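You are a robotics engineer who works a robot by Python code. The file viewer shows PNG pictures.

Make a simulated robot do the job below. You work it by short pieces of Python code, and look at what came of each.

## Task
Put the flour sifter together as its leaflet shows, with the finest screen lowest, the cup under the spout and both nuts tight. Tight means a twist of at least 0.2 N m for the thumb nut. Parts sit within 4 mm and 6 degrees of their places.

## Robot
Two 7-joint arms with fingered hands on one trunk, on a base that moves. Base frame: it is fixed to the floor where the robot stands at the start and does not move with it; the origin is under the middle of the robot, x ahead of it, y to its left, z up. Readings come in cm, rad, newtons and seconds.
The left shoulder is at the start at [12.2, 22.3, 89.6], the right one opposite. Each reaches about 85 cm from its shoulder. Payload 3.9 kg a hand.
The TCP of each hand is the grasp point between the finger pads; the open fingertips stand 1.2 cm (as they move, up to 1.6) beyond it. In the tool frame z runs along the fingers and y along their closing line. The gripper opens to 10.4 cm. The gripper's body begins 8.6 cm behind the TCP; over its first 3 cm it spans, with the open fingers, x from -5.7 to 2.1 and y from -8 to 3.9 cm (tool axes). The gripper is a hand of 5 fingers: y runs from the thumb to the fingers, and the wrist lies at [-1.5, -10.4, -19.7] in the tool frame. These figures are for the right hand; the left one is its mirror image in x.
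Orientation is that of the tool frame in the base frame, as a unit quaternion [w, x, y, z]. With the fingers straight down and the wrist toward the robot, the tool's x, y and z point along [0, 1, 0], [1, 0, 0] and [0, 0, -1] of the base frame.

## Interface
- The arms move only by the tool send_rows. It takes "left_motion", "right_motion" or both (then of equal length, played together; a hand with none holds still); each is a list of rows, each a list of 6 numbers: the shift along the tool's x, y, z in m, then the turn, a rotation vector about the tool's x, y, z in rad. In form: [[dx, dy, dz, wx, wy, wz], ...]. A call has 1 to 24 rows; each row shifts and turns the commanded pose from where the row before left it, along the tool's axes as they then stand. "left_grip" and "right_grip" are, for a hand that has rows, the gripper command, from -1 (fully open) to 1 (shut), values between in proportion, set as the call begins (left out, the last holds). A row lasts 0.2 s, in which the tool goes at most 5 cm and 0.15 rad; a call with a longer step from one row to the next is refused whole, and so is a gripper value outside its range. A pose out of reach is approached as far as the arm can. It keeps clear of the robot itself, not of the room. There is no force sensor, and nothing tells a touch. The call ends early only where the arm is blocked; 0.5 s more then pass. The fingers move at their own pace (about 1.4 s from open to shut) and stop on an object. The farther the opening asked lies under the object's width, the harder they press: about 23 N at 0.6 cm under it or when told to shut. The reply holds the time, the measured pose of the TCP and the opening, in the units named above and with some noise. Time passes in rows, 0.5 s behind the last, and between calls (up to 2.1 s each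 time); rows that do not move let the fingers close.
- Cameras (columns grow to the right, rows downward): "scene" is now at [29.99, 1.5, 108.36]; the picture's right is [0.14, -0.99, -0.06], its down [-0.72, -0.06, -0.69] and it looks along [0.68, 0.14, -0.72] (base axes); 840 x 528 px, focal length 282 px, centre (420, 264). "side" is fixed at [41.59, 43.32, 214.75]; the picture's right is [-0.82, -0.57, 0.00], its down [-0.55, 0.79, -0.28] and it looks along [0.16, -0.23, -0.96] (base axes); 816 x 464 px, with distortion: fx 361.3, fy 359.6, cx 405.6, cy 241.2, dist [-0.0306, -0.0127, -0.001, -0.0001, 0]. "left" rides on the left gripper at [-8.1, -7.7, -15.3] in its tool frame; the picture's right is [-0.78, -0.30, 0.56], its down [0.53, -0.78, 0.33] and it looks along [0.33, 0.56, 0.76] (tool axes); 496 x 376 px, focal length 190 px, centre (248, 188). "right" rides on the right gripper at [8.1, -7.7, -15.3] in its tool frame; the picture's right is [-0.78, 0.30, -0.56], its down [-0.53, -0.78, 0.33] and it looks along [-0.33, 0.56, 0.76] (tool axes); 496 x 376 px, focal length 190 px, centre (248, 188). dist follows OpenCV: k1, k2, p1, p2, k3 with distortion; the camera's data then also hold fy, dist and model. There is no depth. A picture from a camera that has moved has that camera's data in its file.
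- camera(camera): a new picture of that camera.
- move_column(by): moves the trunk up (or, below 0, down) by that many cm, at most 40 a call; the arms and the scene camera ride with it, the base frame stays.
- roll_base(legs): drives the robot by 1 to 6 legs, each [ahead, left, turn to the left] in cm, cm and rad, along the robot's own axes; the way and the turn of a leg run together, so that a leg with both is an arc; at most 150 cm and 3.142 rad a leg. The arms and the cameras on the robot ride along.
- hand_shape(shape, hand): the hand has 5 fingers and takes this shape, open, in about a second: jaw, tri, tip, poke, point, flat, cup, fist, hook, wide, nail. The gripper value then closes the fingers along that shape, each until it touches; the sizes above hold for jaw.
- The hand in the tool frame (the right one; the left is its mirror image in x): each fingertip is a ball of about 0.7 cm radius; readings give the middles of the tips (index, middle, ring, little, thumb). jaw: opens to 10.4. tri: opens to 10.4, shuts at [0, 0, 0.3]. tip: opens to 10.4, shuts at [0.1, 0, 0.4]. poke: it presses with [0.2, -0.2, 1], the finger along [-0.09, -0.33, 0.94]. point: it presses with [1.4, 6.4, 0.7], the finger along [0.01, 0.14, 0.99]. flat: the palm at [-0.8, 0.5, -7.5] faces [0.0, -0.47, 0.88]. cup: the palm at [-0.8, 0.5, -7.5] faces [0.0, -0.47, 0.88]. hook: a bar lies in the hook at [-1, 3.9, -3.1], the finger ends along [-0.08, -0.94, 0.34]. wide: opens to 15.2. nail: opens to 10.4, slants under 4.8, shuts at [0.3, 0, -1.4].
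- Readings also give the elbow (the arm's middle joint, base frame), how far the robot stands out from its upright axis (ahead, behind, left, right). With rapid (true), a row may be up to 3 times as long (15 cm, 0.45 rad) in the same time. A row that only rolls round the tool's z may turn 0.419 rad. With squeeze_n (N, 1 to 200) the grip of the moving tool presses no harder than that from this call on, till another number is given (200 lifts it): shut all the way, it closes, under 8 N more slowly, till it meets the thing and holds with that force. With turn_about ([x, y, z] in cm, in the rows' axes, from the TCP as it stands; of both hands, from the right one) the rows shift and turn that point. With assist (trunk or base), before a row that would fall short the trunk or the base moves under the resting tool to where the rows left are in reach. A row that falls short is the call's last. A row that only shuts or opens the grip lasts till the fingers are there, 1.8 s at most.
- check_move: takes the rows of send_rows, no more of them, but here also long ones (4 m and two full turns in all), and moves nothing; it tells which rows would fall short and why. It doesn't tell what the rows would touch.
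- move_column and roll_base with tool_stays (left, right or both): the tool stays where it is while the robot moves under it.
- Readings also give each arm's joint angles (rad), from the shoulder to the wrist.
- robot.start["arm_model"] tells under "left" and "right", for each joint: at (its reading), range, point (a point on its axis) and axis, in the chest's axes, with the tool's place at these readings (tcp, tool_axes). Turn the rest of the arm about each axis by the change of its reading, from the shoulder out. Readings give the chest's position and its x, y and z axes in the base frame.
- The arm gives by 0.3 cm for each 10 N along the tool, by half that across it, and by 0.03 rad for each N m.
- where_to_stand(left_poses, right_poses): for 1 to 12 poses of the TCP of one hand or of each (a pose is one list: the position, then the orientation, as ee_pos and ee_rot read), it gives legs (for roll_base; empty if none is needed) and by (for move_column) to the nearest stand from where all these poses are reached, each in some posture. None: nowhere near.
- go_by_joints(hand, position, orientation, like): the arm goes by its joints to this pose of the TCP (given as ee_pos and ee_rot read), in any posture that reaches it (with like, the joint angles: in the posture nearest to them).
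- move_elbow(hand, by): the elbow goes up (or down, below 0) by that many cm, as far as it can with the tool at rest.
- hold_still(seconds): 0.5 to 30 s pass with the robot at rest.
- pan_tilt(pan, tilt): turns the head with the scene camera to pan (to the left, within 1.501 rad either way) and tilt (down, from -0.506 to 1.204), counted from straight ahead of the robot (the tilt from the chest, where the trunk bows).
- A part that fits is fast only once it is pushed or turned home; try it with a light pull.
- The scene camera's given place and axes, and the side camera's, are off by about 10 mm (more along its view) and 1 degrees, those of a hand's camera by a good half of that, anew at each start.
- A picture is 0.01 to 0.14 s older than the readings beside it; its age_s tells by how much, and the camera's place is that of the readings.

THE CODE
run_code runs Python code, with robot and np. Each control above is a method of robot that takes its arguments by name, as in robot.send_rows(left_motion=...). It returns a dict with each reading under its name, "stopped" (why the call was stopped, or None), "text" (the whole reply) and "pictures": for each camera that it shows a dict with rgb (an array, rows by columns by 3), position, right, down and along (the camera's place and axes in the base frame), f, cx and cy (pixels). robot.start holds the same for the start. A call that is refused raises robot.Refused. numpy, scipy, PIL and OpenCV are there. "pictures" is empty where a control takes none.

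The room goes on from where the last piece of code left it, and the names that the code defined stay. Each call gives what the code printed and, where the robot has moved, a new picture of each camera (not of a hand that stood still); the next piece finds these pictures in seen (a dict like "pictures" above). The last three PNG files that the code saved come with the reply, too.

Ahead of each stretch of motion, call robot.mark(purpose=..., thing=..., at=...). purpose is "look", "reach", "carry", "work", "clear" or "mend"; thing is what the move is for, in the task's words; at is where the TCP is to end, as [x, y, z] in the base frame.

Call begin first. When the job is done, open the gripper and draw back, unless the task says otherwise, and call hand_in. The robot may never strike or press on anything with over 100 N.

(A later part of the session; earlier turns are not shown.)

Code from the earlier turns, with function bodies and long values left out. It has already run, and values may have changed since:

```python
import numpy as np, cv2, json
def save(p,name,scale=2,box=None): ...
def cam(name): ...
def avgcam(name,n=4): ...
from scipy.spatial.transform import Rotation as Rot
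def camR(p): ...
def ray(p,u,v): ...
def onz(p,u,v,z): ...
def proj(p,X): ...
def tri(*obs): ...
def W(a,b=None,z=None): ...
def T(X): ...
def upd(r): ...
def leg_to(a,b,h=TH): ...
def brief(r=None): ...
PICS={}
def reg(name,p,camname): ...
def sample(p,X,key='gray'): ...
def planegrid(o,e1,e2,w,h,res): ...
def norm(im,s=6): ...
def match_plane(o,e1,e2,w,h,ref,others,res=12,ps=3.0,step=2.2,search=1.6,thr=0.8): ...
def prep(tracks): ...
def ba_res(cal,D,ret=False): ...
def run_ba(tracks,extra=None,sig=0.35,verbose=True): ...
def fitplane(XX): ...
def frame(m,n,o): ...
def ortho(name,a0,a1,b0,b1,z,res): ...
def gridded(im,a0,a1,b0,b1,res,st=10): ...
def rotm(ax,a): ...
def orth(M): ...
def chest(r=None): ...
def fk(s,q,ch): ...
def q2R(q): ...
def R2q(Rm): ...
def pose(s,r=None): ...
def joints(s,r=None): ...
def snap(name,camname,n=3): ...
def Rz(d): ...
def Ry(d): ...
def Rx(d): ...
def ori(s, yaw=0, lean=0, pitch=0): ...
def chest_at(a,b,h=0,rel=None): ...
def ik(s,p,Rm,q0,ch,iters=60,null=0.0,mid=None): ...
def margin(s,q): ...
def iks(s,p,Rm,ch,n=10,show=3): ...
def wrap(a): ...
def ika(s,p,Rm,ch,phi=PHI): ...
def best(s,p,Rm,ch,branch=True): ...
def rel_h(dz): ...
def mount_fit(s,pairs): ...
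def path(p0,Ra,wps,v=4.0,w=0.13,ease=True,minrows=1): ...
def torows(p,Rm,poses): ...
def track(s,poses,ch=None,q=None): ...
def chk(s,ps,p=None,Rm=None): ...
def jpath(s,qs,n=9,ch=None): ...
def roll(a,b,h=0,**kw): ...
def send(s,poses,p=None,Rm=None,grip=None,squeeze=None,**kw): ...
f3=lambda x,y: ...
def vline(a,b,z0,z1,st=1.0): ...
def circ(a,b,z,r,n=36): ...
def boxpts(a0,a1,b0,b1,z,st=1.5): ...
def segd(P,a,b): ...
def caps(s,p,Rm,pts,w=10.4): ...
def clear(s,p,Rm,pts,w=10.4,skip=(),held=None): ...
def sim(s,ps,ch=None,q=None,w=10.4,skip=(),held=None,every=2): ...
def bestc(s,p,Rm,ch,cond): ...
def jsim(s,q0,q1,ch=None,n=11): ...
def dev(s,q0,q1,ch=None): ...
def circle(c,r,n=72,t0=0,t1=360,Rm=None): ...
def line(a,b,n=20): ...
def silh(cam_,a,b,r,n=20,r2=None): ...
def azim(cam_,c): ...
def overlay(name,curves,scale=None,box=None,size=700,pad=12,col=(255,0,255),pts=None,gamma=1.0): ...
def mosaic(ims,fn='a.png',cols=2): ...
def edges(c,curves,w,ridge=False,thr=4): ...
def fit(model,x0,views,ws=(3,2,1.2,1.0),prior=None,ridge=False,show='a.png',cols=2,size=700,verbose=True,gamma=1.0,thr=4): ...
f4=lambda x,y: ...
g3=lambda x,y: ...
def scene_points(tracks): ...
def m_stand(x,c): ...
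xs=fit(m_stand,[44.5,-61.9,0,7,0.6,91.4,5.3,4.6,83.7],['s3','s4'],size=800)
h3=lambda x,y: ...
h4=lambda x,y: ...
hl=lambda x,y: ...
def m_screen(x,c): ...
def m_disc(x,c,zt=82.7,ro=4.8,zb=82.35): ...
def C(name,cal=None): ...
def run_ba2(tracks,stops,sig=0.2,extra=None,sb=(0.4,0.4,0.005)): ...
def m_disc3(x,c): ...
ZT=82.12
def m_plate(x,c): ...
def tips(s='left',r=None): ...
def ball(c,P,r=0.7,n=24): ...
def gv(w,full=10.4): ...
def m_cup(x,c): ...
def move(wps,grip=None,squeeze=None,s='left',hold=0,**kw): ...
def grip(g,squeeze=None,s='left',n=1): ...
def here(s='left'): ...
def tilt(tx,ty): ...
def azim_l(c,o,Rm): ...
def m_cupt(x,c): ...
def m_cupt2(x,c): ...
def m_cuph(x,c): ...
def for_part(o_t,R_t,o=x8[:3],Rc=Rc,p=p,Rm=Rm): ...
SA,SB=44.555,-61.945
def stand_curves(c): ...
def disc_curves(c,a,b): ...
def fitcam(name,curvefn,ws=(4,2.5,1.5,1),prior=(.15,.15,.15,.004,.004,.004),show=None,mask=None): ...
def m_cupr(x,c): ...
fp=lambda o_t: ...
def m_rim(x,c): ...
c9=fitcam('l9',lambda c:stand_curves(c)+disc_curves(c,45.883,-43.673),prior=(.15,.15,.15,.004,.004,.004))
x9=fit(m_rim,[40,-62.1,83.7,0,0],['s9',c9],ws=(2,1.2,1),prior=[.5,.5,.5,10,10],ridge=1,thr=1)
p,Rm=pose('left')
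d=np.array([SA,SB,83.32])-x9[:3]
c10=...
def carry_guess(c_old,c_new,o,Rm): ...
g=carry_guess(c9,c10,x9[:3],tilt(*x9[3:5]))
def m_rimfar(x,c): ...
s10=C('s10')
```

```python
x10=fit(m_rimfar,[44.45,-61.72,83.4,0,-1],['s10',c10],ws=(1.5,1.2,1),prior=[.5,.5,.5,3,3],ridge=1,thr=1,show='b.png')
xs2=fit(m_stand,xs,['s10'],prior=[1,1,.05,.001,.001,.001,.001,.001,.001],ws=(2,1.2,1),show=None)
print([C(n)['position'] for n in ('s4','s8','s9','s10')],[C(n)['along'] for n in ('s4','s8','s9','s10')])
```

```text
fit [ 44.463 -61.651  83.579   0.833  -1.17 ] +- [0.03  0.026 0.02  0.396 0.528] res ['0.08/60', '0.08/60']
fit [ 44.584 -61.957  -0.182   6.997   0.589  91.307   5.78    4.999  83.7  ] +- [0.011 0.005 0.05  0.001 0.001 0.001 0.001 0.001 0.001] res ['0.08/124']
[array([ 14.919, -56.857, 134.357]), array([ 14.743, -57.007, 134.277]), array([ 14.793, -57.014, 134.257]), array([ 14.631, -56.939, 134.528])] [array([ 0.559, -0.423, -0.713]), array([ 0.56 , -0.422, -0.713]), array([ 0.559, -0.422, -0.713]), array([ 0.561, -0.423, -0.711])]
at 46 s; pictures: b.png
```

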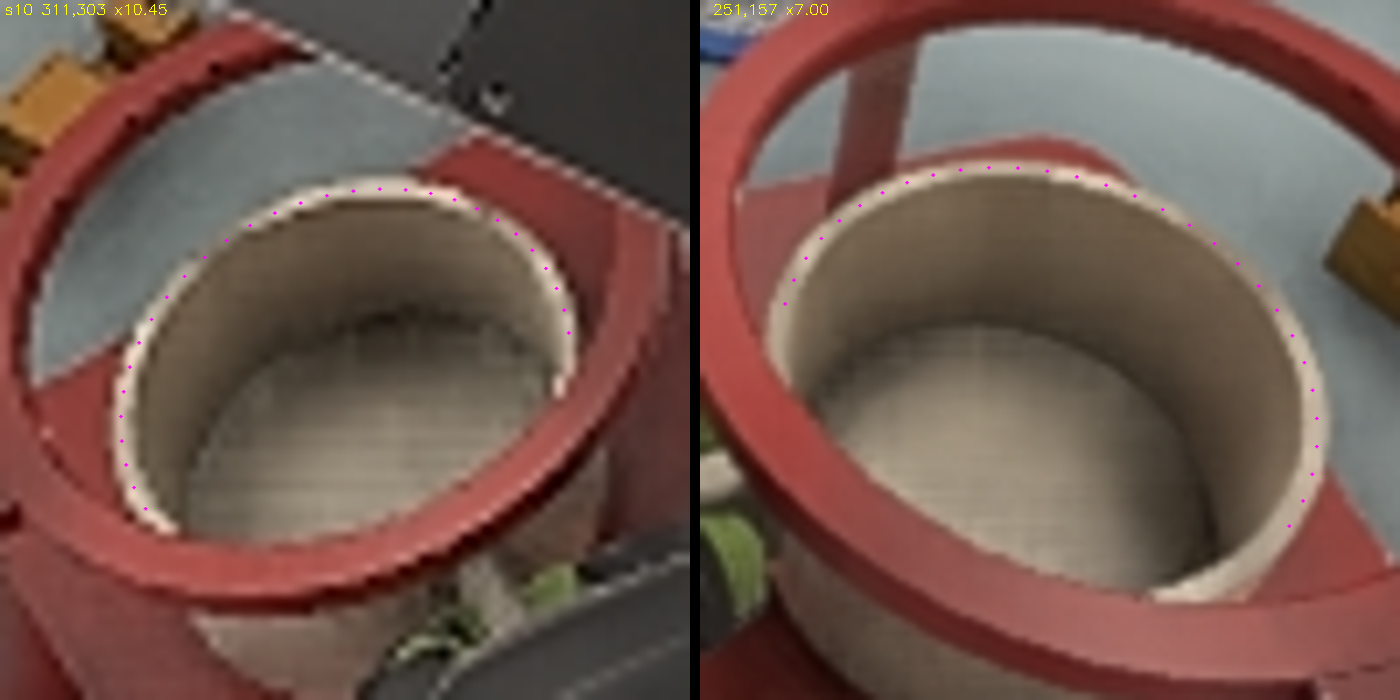

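```python
def rel(d,s='left',n=1,grip=None,rot=None,squeeze=None):
    p,Rm=pose(s); ps=[(p+np.array(d,float)*(i+1)/n,(Rm if rot is None else Rot.from_rotvec(np.radians(rot)*(i+1)/n).as_matrix()@Rm)) for i in range(n)]
    return send(s,ps,p,Rm,grip=grip,squeeze=squeeze)
rel([0.1,-0.22,0.22]); here()
robot.mark(purpose="clear",thing="cup",at=W(30,-62,90).tolist())
grip(gv(2.6)); here()
snap('l11','left',3); snap('s11','scene',3)
c11=fitcam('l11',lambda c:stand_curves(c)+disc_curves(c,45.883,-43.673))
x11=fit(m_rimfar,[44.5,-61.9,83.55,0,0],['s11',c11],ws=(1.5,1.2,1),prior=[.5,.5,.5,.01,.01],ridge=1,thr=1,show='b.png'); print(C('s11')['position'])
```

```text
t 46.5 TCP [ 38.898 -61.926  86.68 ] w 0.01 q [ 1.64 -0.04 -2.08  1.77 -1.41  2.    1.14] el [ 46. -56. 115.]
width 2.7 [[-0.59, 1.96, 0.36], [1.1, 1.98, 0.4], [2.71, 2.01, 0.04], [4.12, 2.21, -1.24], [-0.02, -2.14, 0.33]]
t 48.1 TCP [ 38.92  -61.955  86.65 ] w 2.7 q [ 1.64 -0.04 -2.08  1.76 -1.41  2.    1.14] el [ 45. -56. 115.]
l11 dcam [ 0.003  0.273 -0.041] [ 0.113 -0.006 -0.173] res 0.13 246
fit [ 44.528 -61.756  83.431   0.     -0.   ] +- [0.011 0.009 0.013 0.01  0.01 ] res ['0.05/59', '0.09/59']
[ 14.738 -56.933 134.508]
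at 48 s; pictures: scene, left, side, b.png
```

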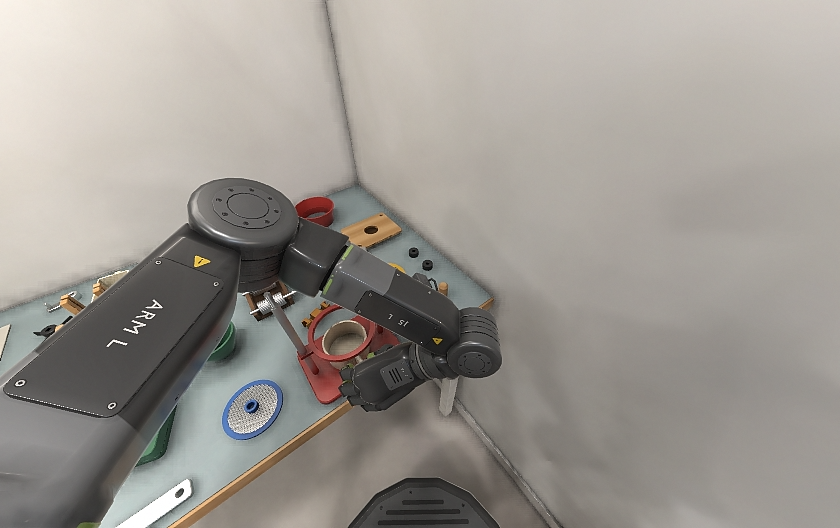

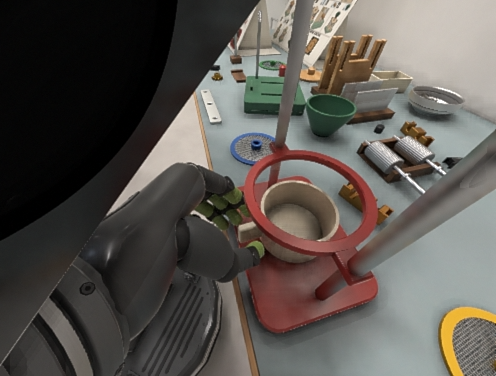

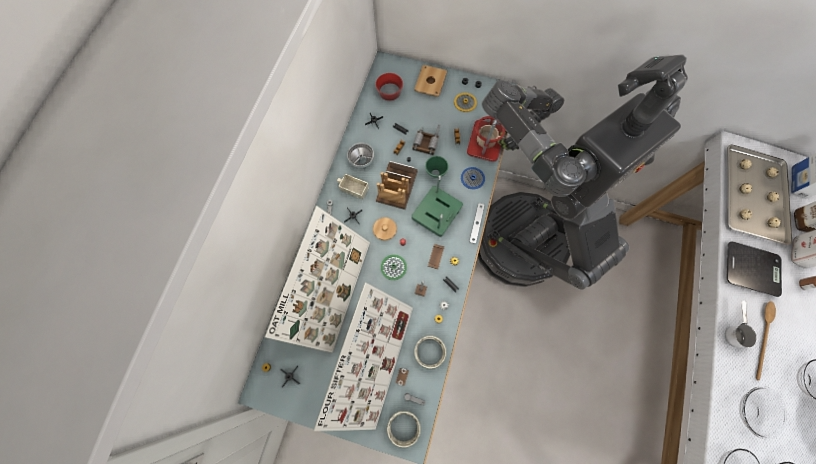

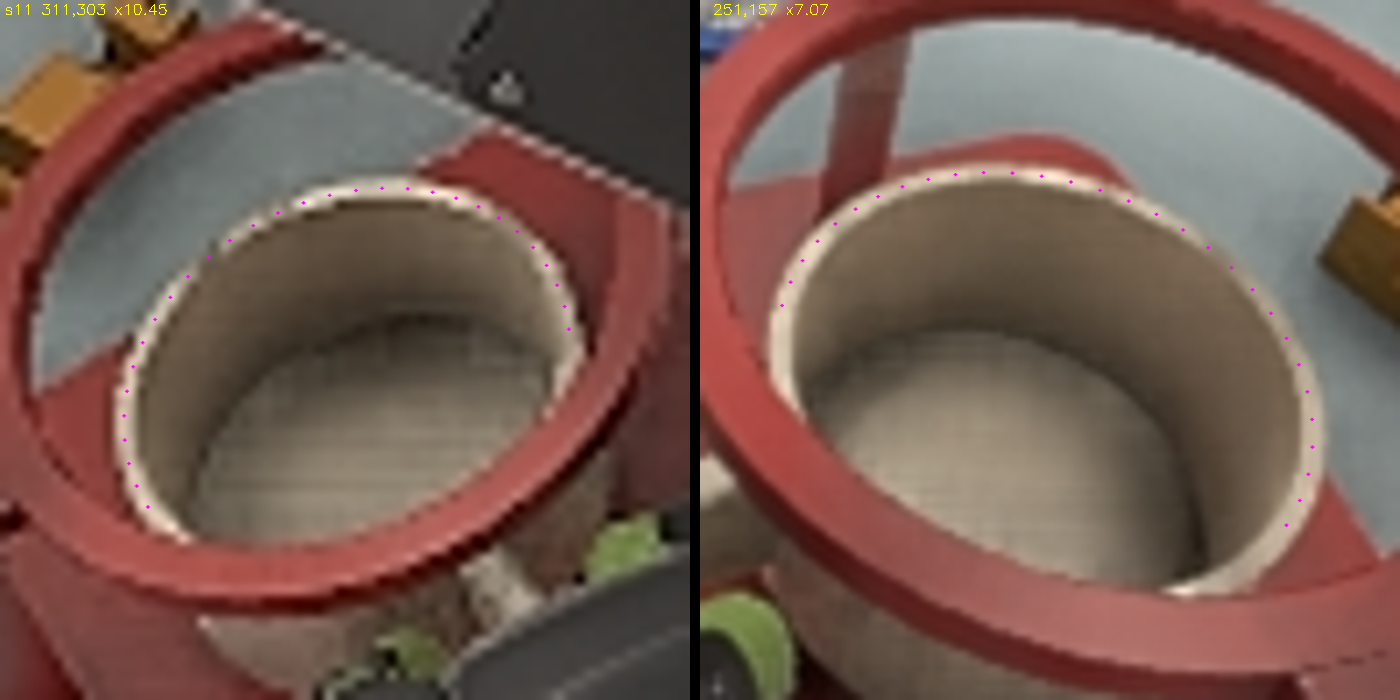

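```python
print([C(n)['position'] for n in ('s4','s5','s6','s7','s8','s9','s10','s11')])
r=upd(robot.move_elbow(hand='left',by=16)); here()
snap('s12','scene',3); snap('l12','left',3); print(C('s12')['position'])
xs2=fit(m_stand,xs,['s12'],prior=[1,1,.05,.001,.001,.001,.001,.001,.001],ws=(2,1.2,1),show=None)
save(PICS['s11'],'a.png',5,(170,170,400,400))
```

```text
[array([ 14.919, -56.857, 134.357]), array([ 14.892, -56.723, 134.578]), array([ 14.895, -56.745, 134.578]), array([ 14.756, -57.001, 134.297]), array([ 14.743, -57.007, 134.277]), array([ 14.793, -57.014, 134.257]), array([ 14.631, -56.939, 134.528]), array([ 14.738, -56.933, 134.508])]
t 49.4 TCP [ 38.841 -61.844  86.67 ] w 2.75 q [ 2.02 -0.36 -2.45  1.77 -1.04  1.51  0.96] el [ 36. -61. 126.]
[ 14.713 -56.945 134.488]
fit [ 44.531 -61.946  -0.178   6.997   0.589  91.307   5.78    4.999  83.7  ] +- [0.011 0.005 0.049 0.001 0.001 0.001 0.001 0.001 0.001] res ['0.12/162']
at 49 s; pictures: scene, side, a.png
```

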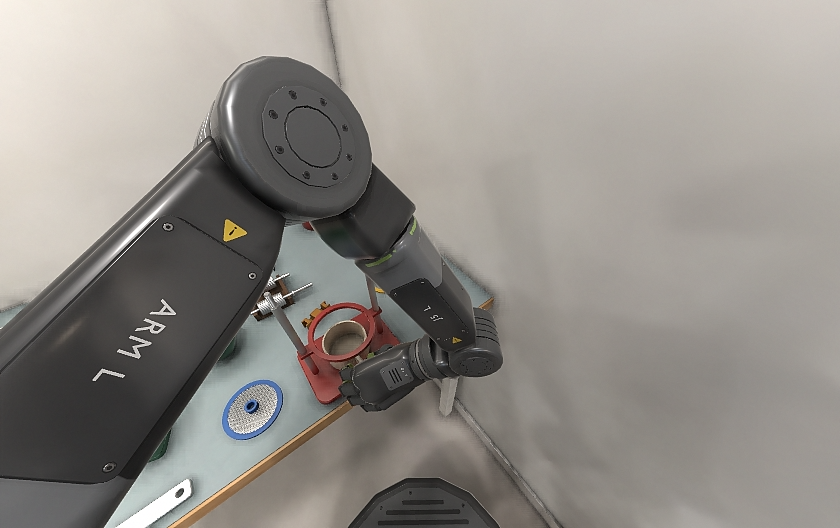

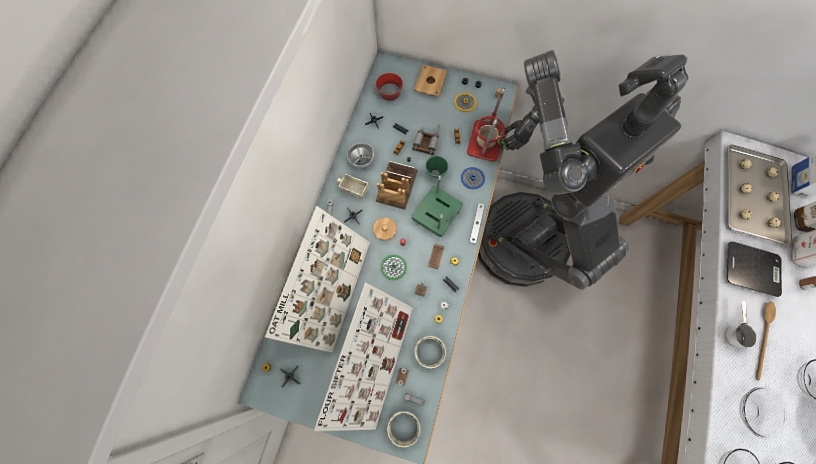

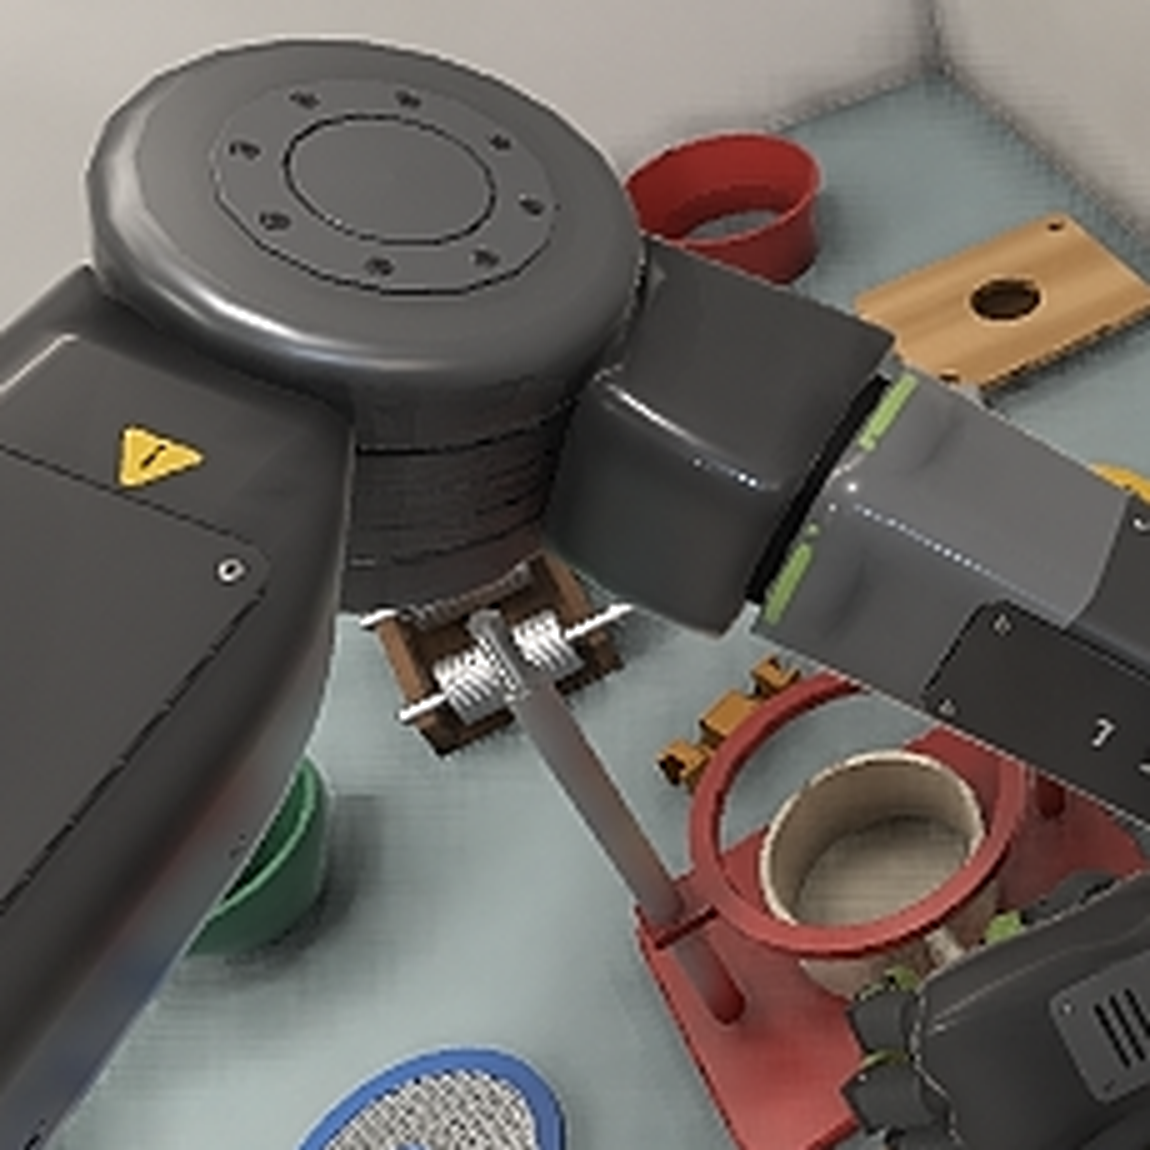

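```python
def look(names,P,R_,fn='a.png',size=520,cols=3,gamma=1.0,curves=None):
    ims=[]
    for n in names:
        c=C(n) if isinstance(n,str) else n; u=proj(c,P); h=R_*c['f']/((np.array(P)-c['position'])@c['along'])*1.15
        ims.append(overlay(n,curves(c) if curves else [np.array([P,P],float)],box=(u[0]-h,u[1]-h,u[0]+h,u[1]+h),size=size,gamma=gamma))
    mosaic(ims,fn,cols)
look(['l5','l6','l3','s4','l10','lf0'],[92.3,-39.3,85],6.5)
```

```text
at 49 s; pictures: a.png
```

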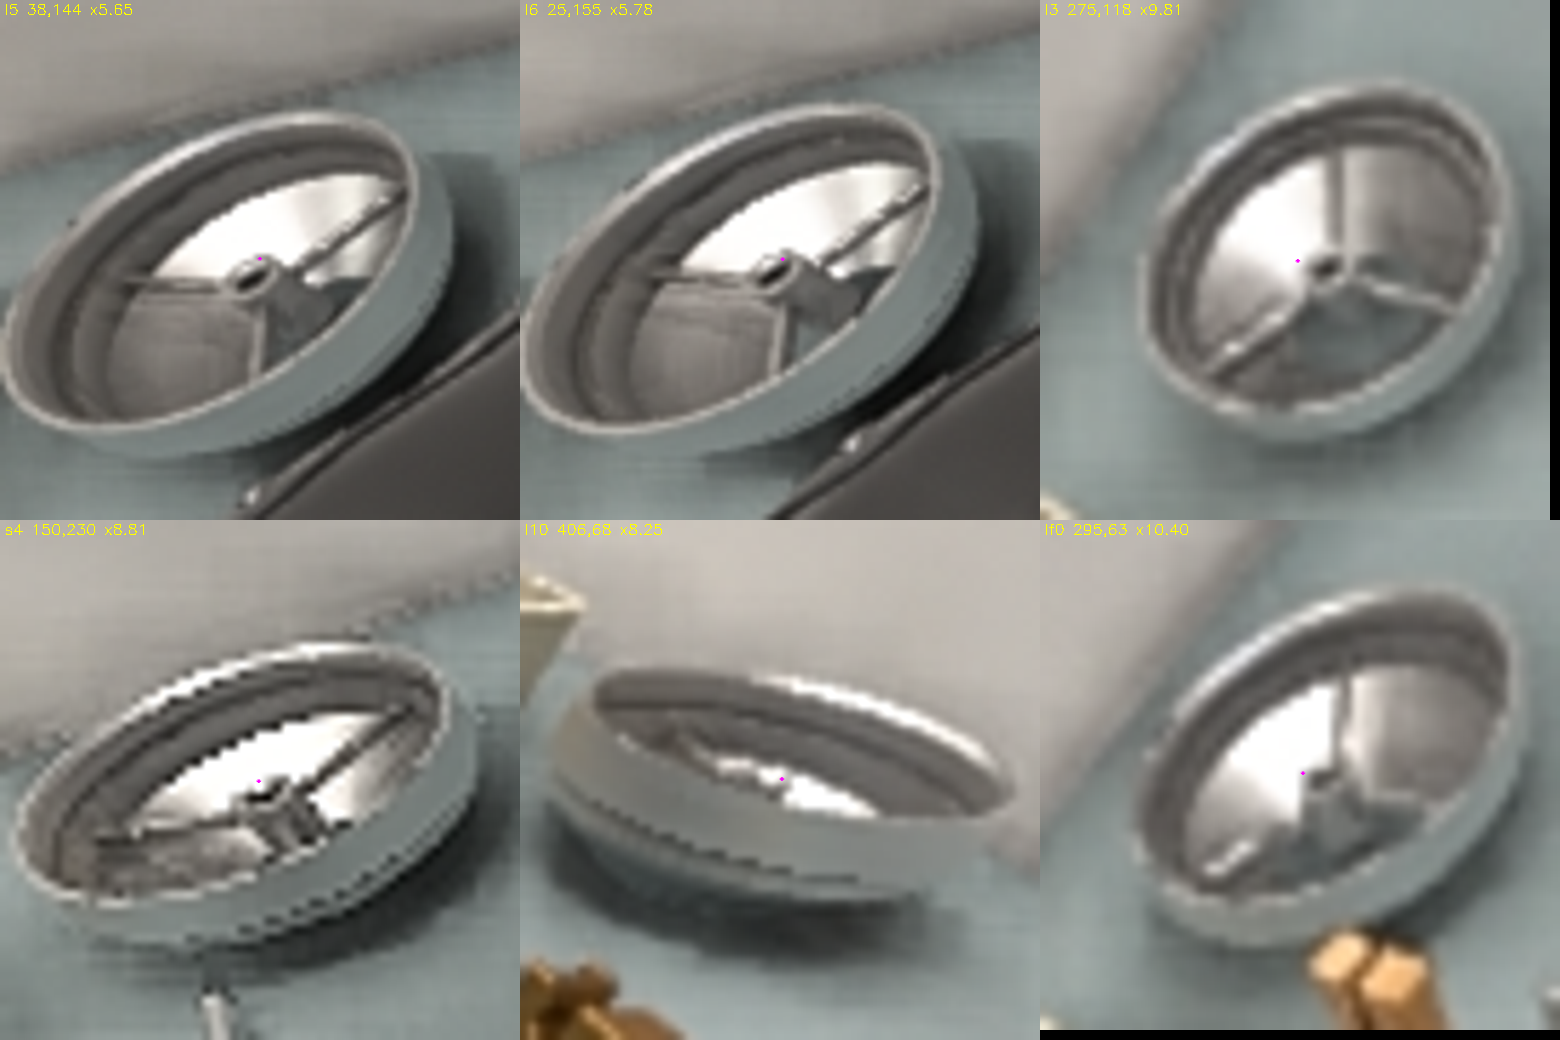

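```python
def m_frim(x,c): return [circle(x[:3],x[3],72,0,360)]
xf=fit(m_frim,[92.0,-39.6,86.6,5.2],['l5','l6','l3','s4','s3','lf0'],ws=(5,3,2,1.2,1),ridge=1,thr=1,cols=3,size=450)
def m_ring(x,c):
    a,b,zt,ro,ri,zc,rl,zl,rin=x; az=azim(c,[a,b,0])
    return [circle([a,b,zt],ro,50,az+90,az+270),circle([a,b,zt],ri,50,az-90,az+90),circle([a,b,ZT],rl,30,az-50,az+50),circle([a,b,ZT],rin,30,az+130,az+230)]
print(tri((C('L3'),470,232),(C('s2'),440,340)),tri((C('L3'),143,220),(C('s2'),308,334)))
look(['L3','L2','s2','sc0','rt1','r2'],[45,26.3,84.5],6.5,'b.png')
```

```text
fit [ 91.316 -39.33   86.28    5.145] +- [0.014 0.009 0.011 0.006] res ['0.48/72', '0.74/44', '0.32/72', '0.26/69', '0.31/72', '0.20/72']
(array([44.34, 26.32, 87.09]), [0.19, 0.19]) (array([46.82, 51.95, 85.58]), [0.25, 0.25])
at 49 s; pictures: a.png, b.png
```

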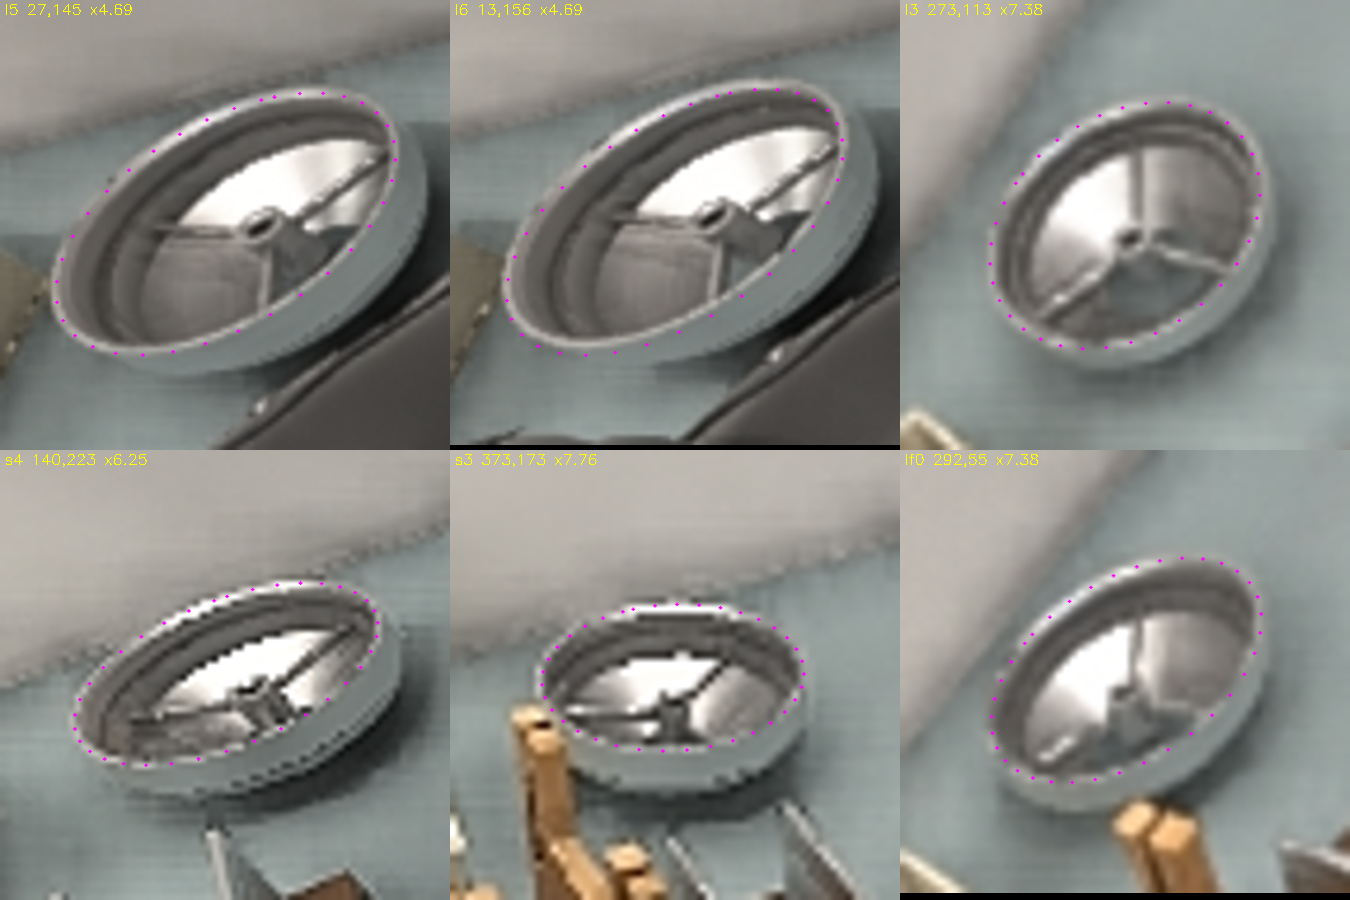

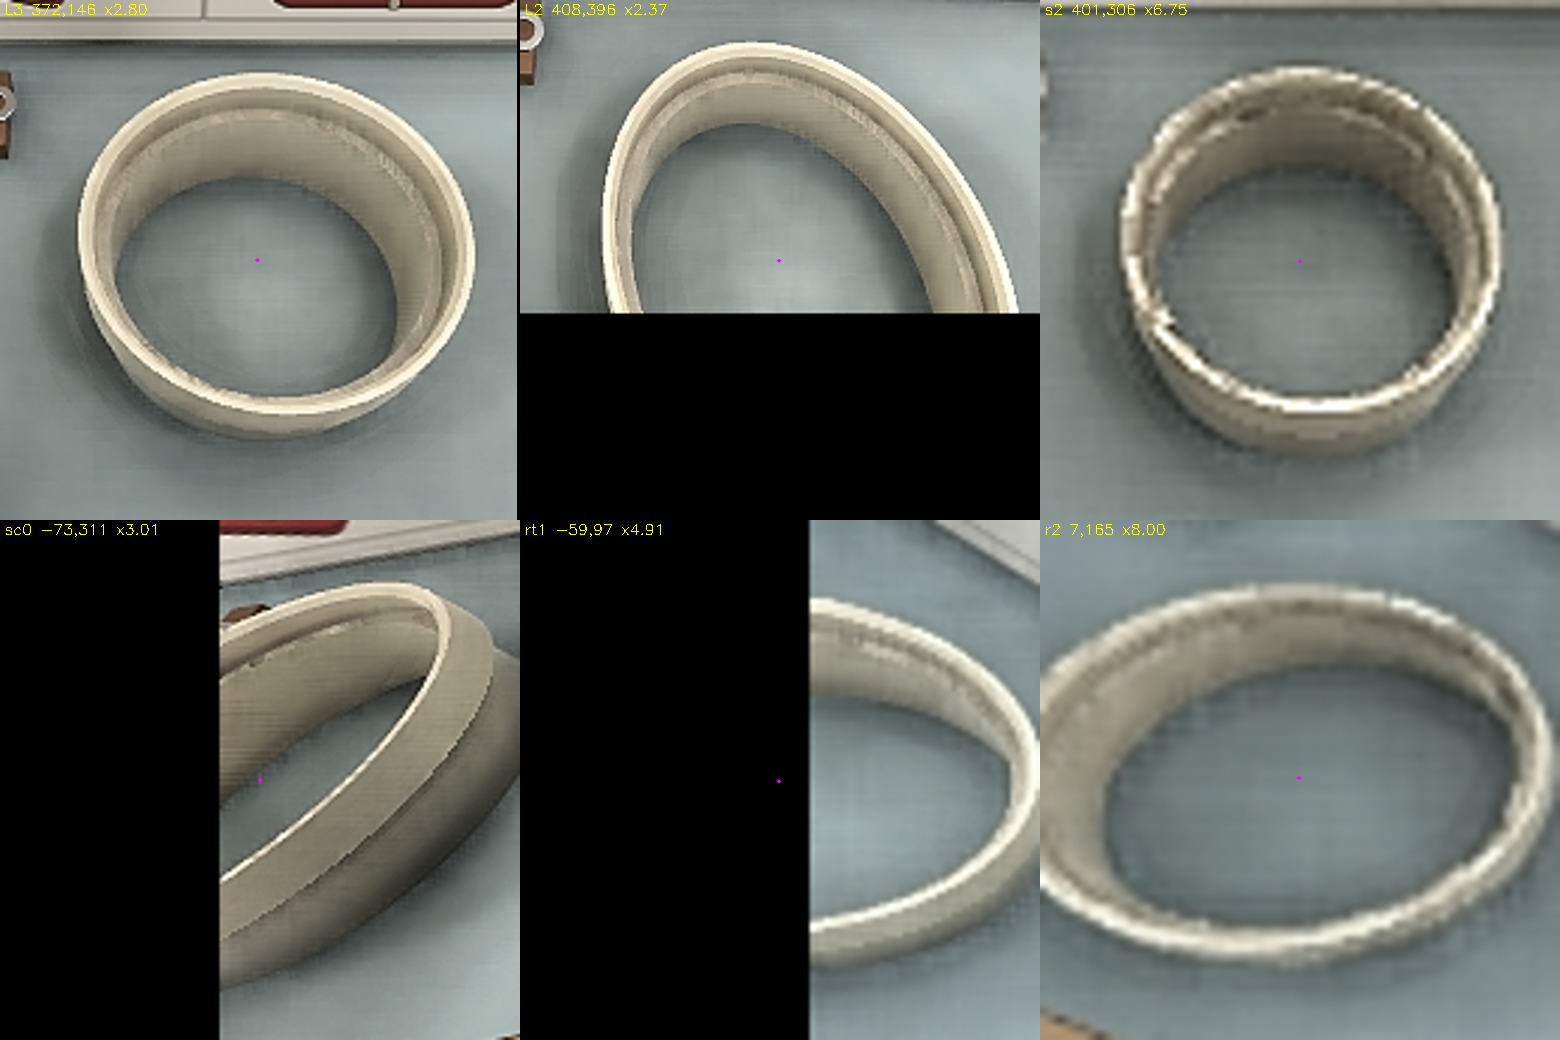

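```python
xr1=fit(m_frim,[44.6,26.25,86.3,5.15],['L3','s2','L2','sc0'],ws=(5,3,2,1.2,1),ridge=1,thr=1,show=None)
xr2=fit(m_frim,[46.7,51.9,86.3,5.15],['L3','s2','L2'],ws=(5,3,2,1.2,1),ridge=1,thr=1,show=None)
def m_ring(x,c):
    a,b,zt,ro,ri,zc,rl,rin=x; az=azim(c,[a,b,0])
    return [circle([a,b,zt],ro,50,0,360),circle([a,b,zt],ri,50,0,360),circle([a,b,zc],ro,30,az-60,az+60),circle([a,b,ZT],rl,30,az-40,az+40),circle([a,b,ZT],rin,30,az+130,az+230)]
xr=fit(m_ring,[*xr1[:3],5.3,5.0,xr1[2]-1.6,4.85,4.5],['L3','sc0','L2','L1'],ws=(2.5,1.5,1),size=700)
xrb=fit(m_ring,[*xr2[:3],*xr[3:]],['L3','L2'],ws=(2.5,1.5,1),size=700,show='b.png')
```

```text
fit [45.064 26.067 86.222  5.225] +- [0.005 0.003 0.006 0.002] res ['0.10/72', '0.38/70', '0.18/43', '0.19/35']
fit [46.894 51.632 86.292  5.184] +- [0.009 0.015 0.014 0.005] res ['0.25/72', '0.20/72', '0.42/72']
fit [45.074 26.066 86.203  5.298  4.853 84.71   4.795  4.495] +- [0.003 0.002 0.005 0.002 0.004 0.007 0.005 0.004] res ['0.18/188', '0.15/116', '0.13/96', '0.15/179']
fit [46.952 51.683 86.214  5.294  4.901 84.734  4.769  4.503] +- [0.008 0.014 0.014 0.005 0.006 0.015 0.015 0.014] res ['0.16/181', '0.10/179']
at 49 s; pictures: a.png, b.png
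```

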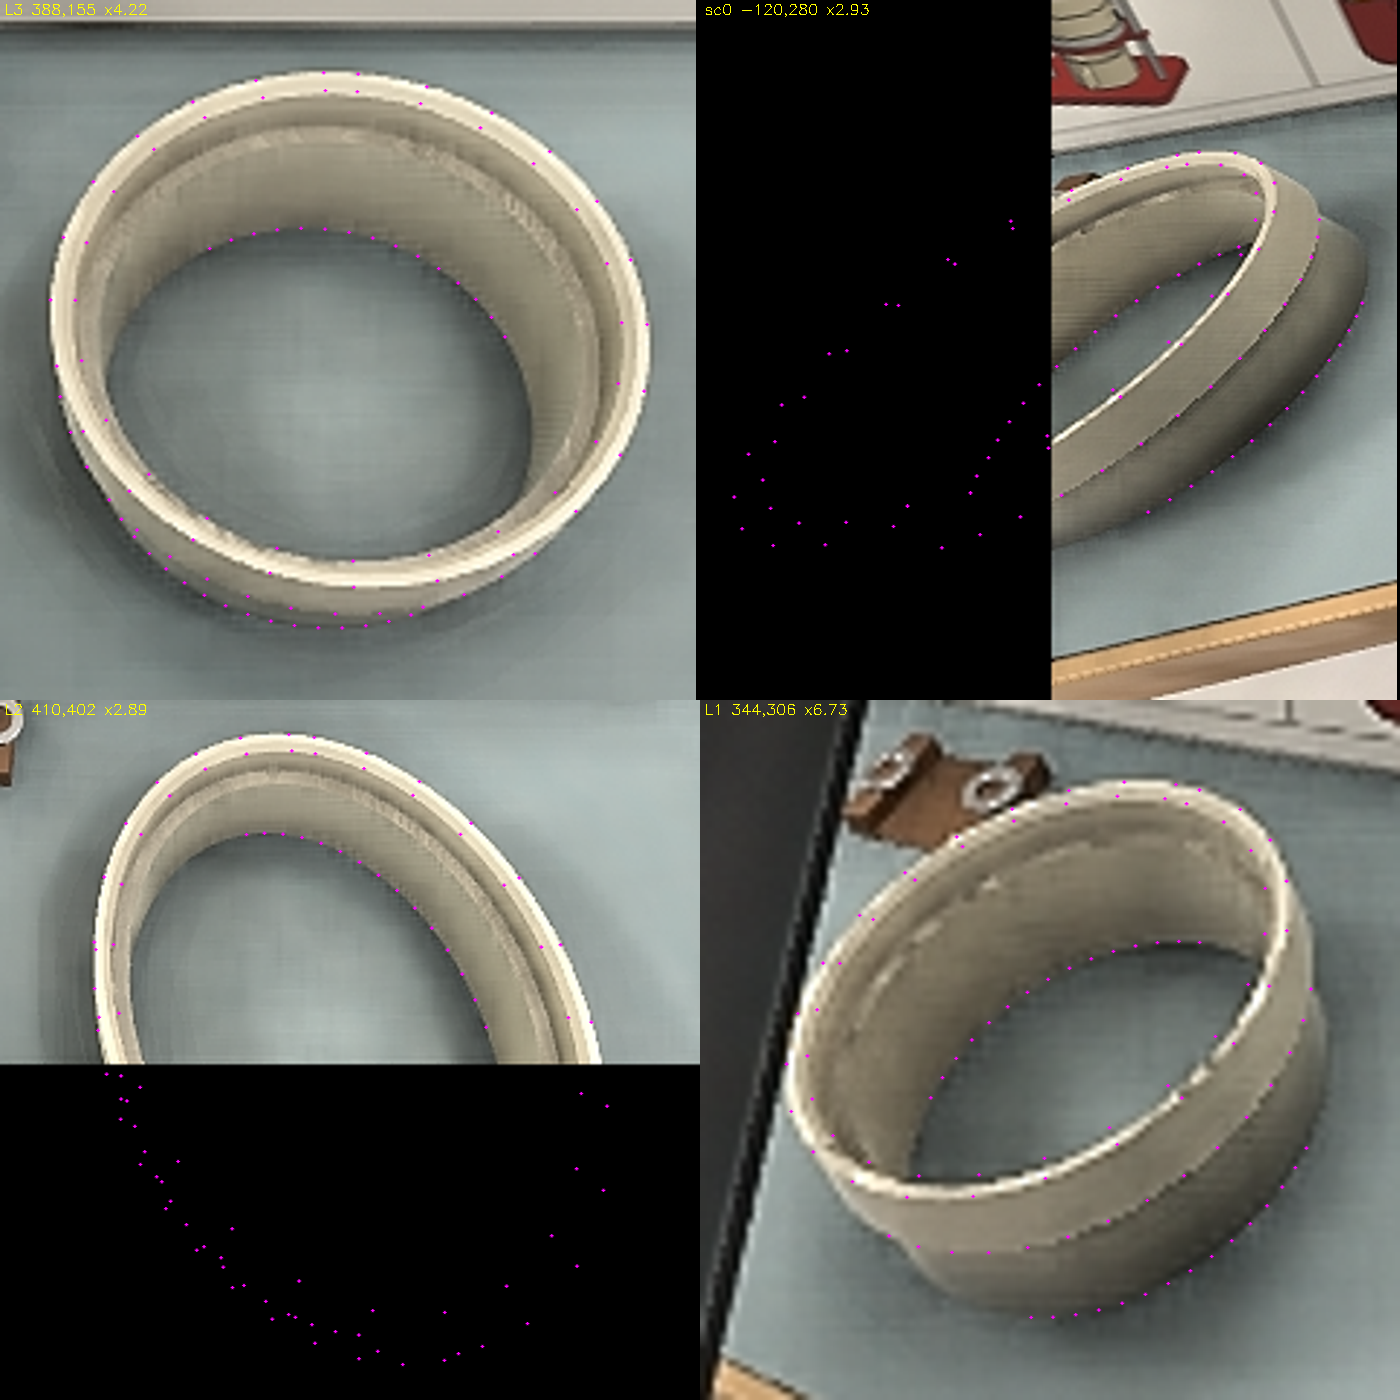

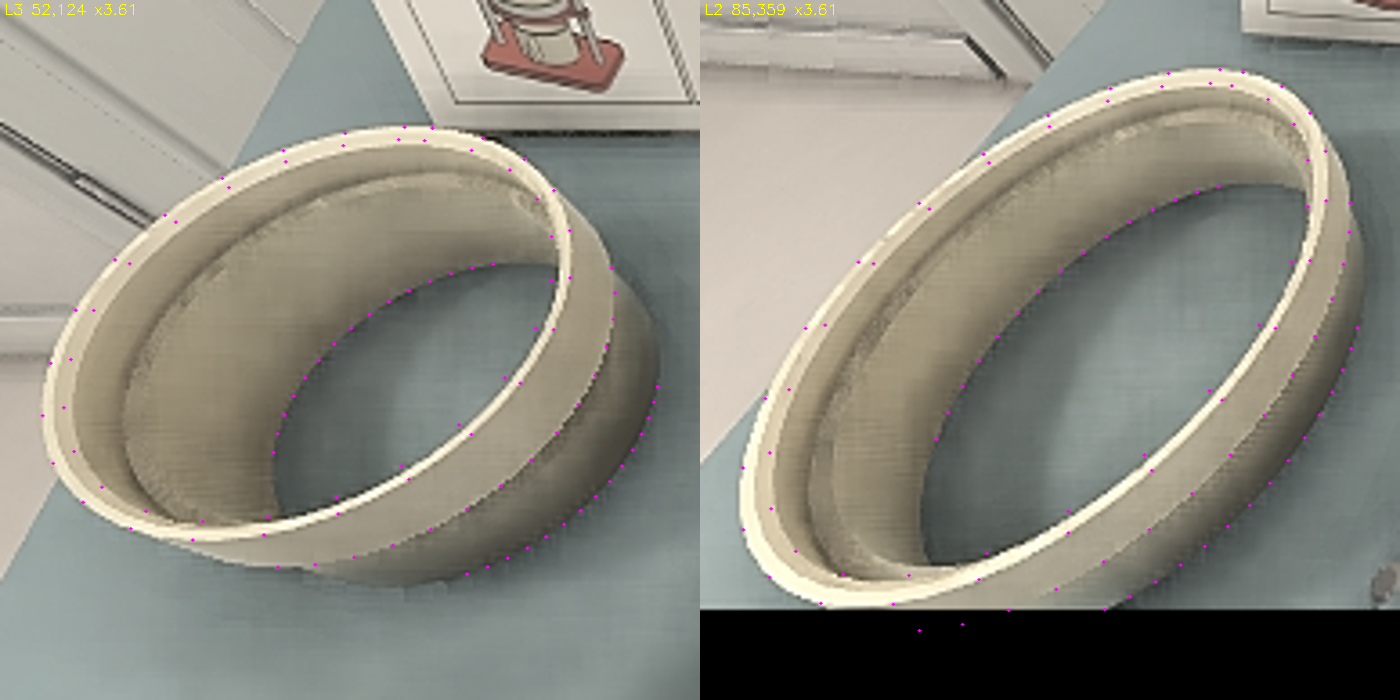

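```python
def track(s,poses,ch=None,q=None,null=0.0):
    ch=ch or chest(); q=joints(s) if q is None else q; out=[]
    for p,Rm in poses:
        q,e,pts=ik(s,p,Rm,q,ch,iters=12,null=null); out.append((q,e,pts))
    return out
def bestf(p,Rm,ch): return bestc('left',p,Rm,ch,lambda Q:Q[:,5]>0)
for st in [(15,-38,-0.65),(17,-40,-0.6),(12,-36,-0.5)]:
    ch=chest_at(*st); print(st)
    for nm,p,y in (('funnel',(91.3,-39.3,85.5),0),('seat',(44.5,-62,92),0),('top',(44.5,-62,114),0),('top',(44.5,-62,114),-45),('blue',(45.9,-43.7,83.5),-30),('sw1',(92,-58,83.5),-35),('yel',(57,-77.5,83.5),-60),('shaft',(54,6,99),30),('green',(66,0.4,83.5),20),('sw2',(87,-15,83.5),0),('crank',(97,-16,83.5),0)):
        print('  ',nm,*bestf(p,ori('left',y),ch))
p,Rm=pose('left')
ps=path(p,Rm,[(p+[-5,0,0.8],Rm),((31,-62,97),ori('left',82,32)),((33,-62,110),ori('left',55,20)),((48,-58,116),ori('left',15,5)),((64,-54,112),ori('left',0,0))])
sim('left',ps,w=3); print(len(ps),chk('left',ps))
```

```text
(15, -38, -0.65)
   funnel 0.73 [ 1.56  0.9  -1.8   1.21 -2.13  0.98 -1.92] [ 62. -15. 113.]
   seat 0.4 [ 1.97 -0.01 -1.97  1.93 -1.75  1.61 -0.59] [ 54. -42. 126.]
   top 0.41 [ 2.55  0.06 -1.89  1.76 -1.22  1.6  -1.02] [ 46. -34. 141.]
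   top 0.52 [ 2.31  0.36 -1.64  1.99 -1.55  1.43 -1.62] [ 55. -29. 135.]
   blue -1 None None
   sw1 0.33 [ 1.49 -0.03  1.9   0.39  1.6   0.72  2.67] [ 57. -40. 110.]
   yel 0.57 [ 1.42  0.17 -1.64  1.29 -2.25  0.97 -2.2 ] [ 58. -38. 108.]
   shaft 0.15 [2.8  0.41 1.4  2.36 1.88 0.75 1.  ] [ 48. -16. 142.]
   green 0.4 [2.15 0.6  2.1  2.12 2.45 0.9  0.89] [ 61. -20. 127.]
   sw2 0.72 [ 0.91  1.51 -1.19  1.52 -2.14  0.77 -2.18] [ 53.   2. 113.]
   crank 0.72 [1.48 0.32 1.82 0.94 2.05 0.84 2.28] [ 62. -30. 110.]
(17, -40, -0.6)
   funnel 0.69 [ 1.55  0.91 -1.77  1.3  -2.18  1.01 -1.89] [ 63. -15. 113.]
   seat 0.35 [ 1.96 -0.05 -1.94  1.98 -1.75  1.64 -0.54] [ 55. -43. 125.]
   top 0.4 [ 2.57  0.05 -1.82  1.82 -1.2   1.61 -0.98] [ 47. -34. 141.]
   top 0.47 [ 2.24  0.33 -1.51  2.04 -1.57  1.52 -1.58] [ 58. -30. 134.]
   blue -1 None None
   sw1 0.27 [ 1.63 -0.13  2.29  0.65  1.39  0.61  2.45] [ 57. -43. 114.]
   yel 0.55 [ 1.4   0.15 -1.64  1.38 -2.3   1.02 -2.15] [ 59. -38. 108.]
   shaft 0.17 [2.79 0.42 1.39 2.34 1.84 0.79 0.99] [ 49. -17. 142.]
   green 0.39 [2.15 0.61 2.1  2.12 2.43 0.92 0.86] [ 62. -19. 127.]
   sw2 0.71 [ 0.75  1.51 -1.03  1.56 -2.16  0.78 -2.2 ] [ 53.   2. 113.]
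   crank 0.66 [1.51 0.26 1.84 1.01 2.07 0.85 2.19] [ 63. -32. 111.]
(12, -36, -0.5)
   funnel 0.66 [ 1.43  0.48 -1.48  0.7  -2.17  0.98 -2.25] [ 57. -20. 110.]
   seat 0.32 [ 1.84 -0.08 -1.87  1.72 -1.89  1.66 -0.83] [ 50. -37. 122.]
   top 0.34 [ 2.44 -0.06 -1.82  1.56 -1.34  1.61 -1.18] [ 43. -32. 138.]
   top 0.62 [ 2.2   0.22 -1.58  1.79 -1.62  1.39 -1.81] [ 51. -26. 133.]
   blue 0.1 [ 1.1   0.68 -1.58  2.41 -2.73  1.69 -1.53] [ 54. -12. 102.]
   sw1 -1 None None
   yel 0.27 [ 1.37 -0.13 -1.54  0.86 -2.15  0.89 -2.55] [ 49. -38. 107.]
   shaft 0.16 [2.73 0.24 1.79 2.35 2.01 0.56 1.07] [ 42. -16. 143.]
   green 0.42 [ 1.64  1.89 -2.    2.02 -2.44  0.96 -1.79] [ 32.  14. 114.]
   sw2 0.72 [ 1.43  1.16 -1.68  1.25 -2.05  0.78 -2.28] [ 52.   1. 112.]
   crank -1 None None
0 [ 36. -62.  87.] [ 2.02 -0.4  -2.41  1.77 -1.01  1.52  1.01]  el [ 35. -62. 125.] 3.2 index-sring
2 [ 32. -62.  91.] [ 2.12 -0.35 -2.19  1.91 -0.98  1.58  1.05]  el [ 35. -60. 129.] 5.6 index-sring
4 [ 31. -62. 100.] [ 2.3  -0.18 -1.97  2.04 -0.95  1.67  0.88]  el [ 36. -55. 135.] 10.1 index-sring
6 [ 32. -62. 107.] [ 2.4   0.01 -1.81  2.09 -0.96  1.82  0.57]  el [ 39. -49. 138.] 10.8 index-rodL
8 [ 34. -62. 111.] [ 2.42  0.17 -1.7   2.11 -1.03  1.92  0.24]  el [ 42. -45. 138.] 10.1 index-rodL
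10 [ 38. -61. 114.] [ 2.39  0.37 -1.65  2.13 -1.18  2.01 -0.17]  el [ 45. -39. 137.] 8.1 ring-rodL
12 [ 44. -59. 116.] [ 2.37  0.6  -1.66  2.12 -1.38  2.01 -0.68]  el [ 48. -33. 134.] 7.5 ring-rodL
14 [ 51. -57. 116.] [ 2.31  0.77 -1.67  2.06 -1.57  1.95 -1.12]  el [ 49. -28. 131.] 9.1 thumb-rodL
16 [ 58. -55. 114.] [ 2.25  0.91 -1.73  1.96 -1.74  1.82 -1.47]  el [ 50. -25. 128.] 12.2 thumb-rodL
18 [ 64. -54. 112.] [ 2.19  0.98 -1.77  1.85 -1.84  1.68 -1.72]  el [ 50. -23. 126.] 16.6 thumb-rodL
19 every row is in reach
at 49 s; pictures: scene, side
```

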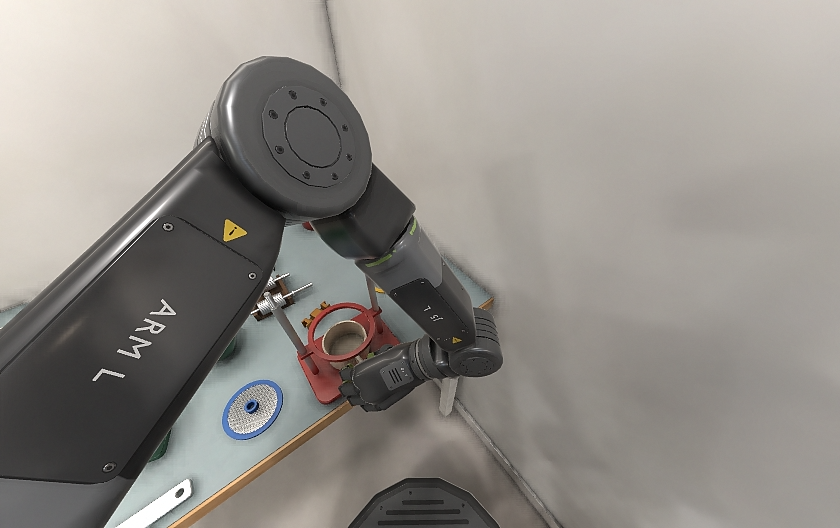

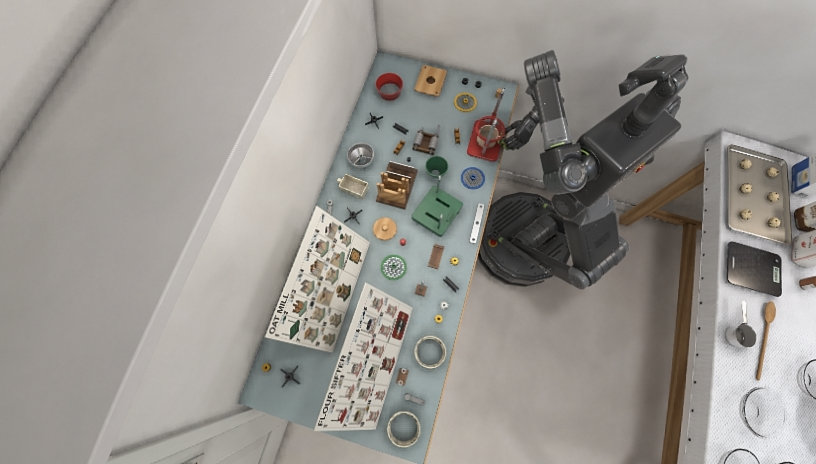

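```python
robot.mark(purpose="clear",thing="cup",at=W(64,-54,112).tolist())
send('left',ps); here()
snap('s13','scene',4)
robot.mark(purpose="reach",thing="spout funnel",at=W(91.3,-39.3,85.8).tolist())
HOME=(15,-38,-0.65)
roll(*HOME); here()
r=upd(robot.hand_shape(shape='wide',hand='left')); print(r['left_width'],r['left_fingertips'])
snap('s14','scene',4); snap('l14','left',3)
def m_cupfin(x,c):
    a,b,z,yaw=x; az=azim(c,[a,b,0]); u=Rz(yaw)@[-1,0,0]; v=np.cross([0,0,1.],u); h=np.array([a,b,z+3.99])
    return [circle([a,b,z+4.67],3.86,60,az+75,az+285),line(h+4.3*u,h+6.3*u,16)]
look(['s13','s14'],[43,-62,87],7,size=750,curves=lambda c:m_cupfin([44.53,-61.76,83.43,0],c))
```

```text
t 54.2 TCP [ 64.251 -54.232 111.72 ] w 2.75 q [ 2.37  0.94 -2.01  1.85 -1.75  1.57 -1.68] el [ 49. -23. 129.]
t 56.1 TCP [ 73.428 -42.604 111.86 ] w 2.75 q [ 2.37  0.94 -2.01  1.85 -1.76  1.56 -1.69] el [ 58. -11. 129.]
14.62 [[-0.65, 7.93, -1.16], [1.08, 7.75, -0.92], [2.75, 8.12, -1.47], [4.75, 7.23, -3.17], [0.09, -8.17, -1.28]]
at 57 s; pictures: scene, right, left, side, a.png
```

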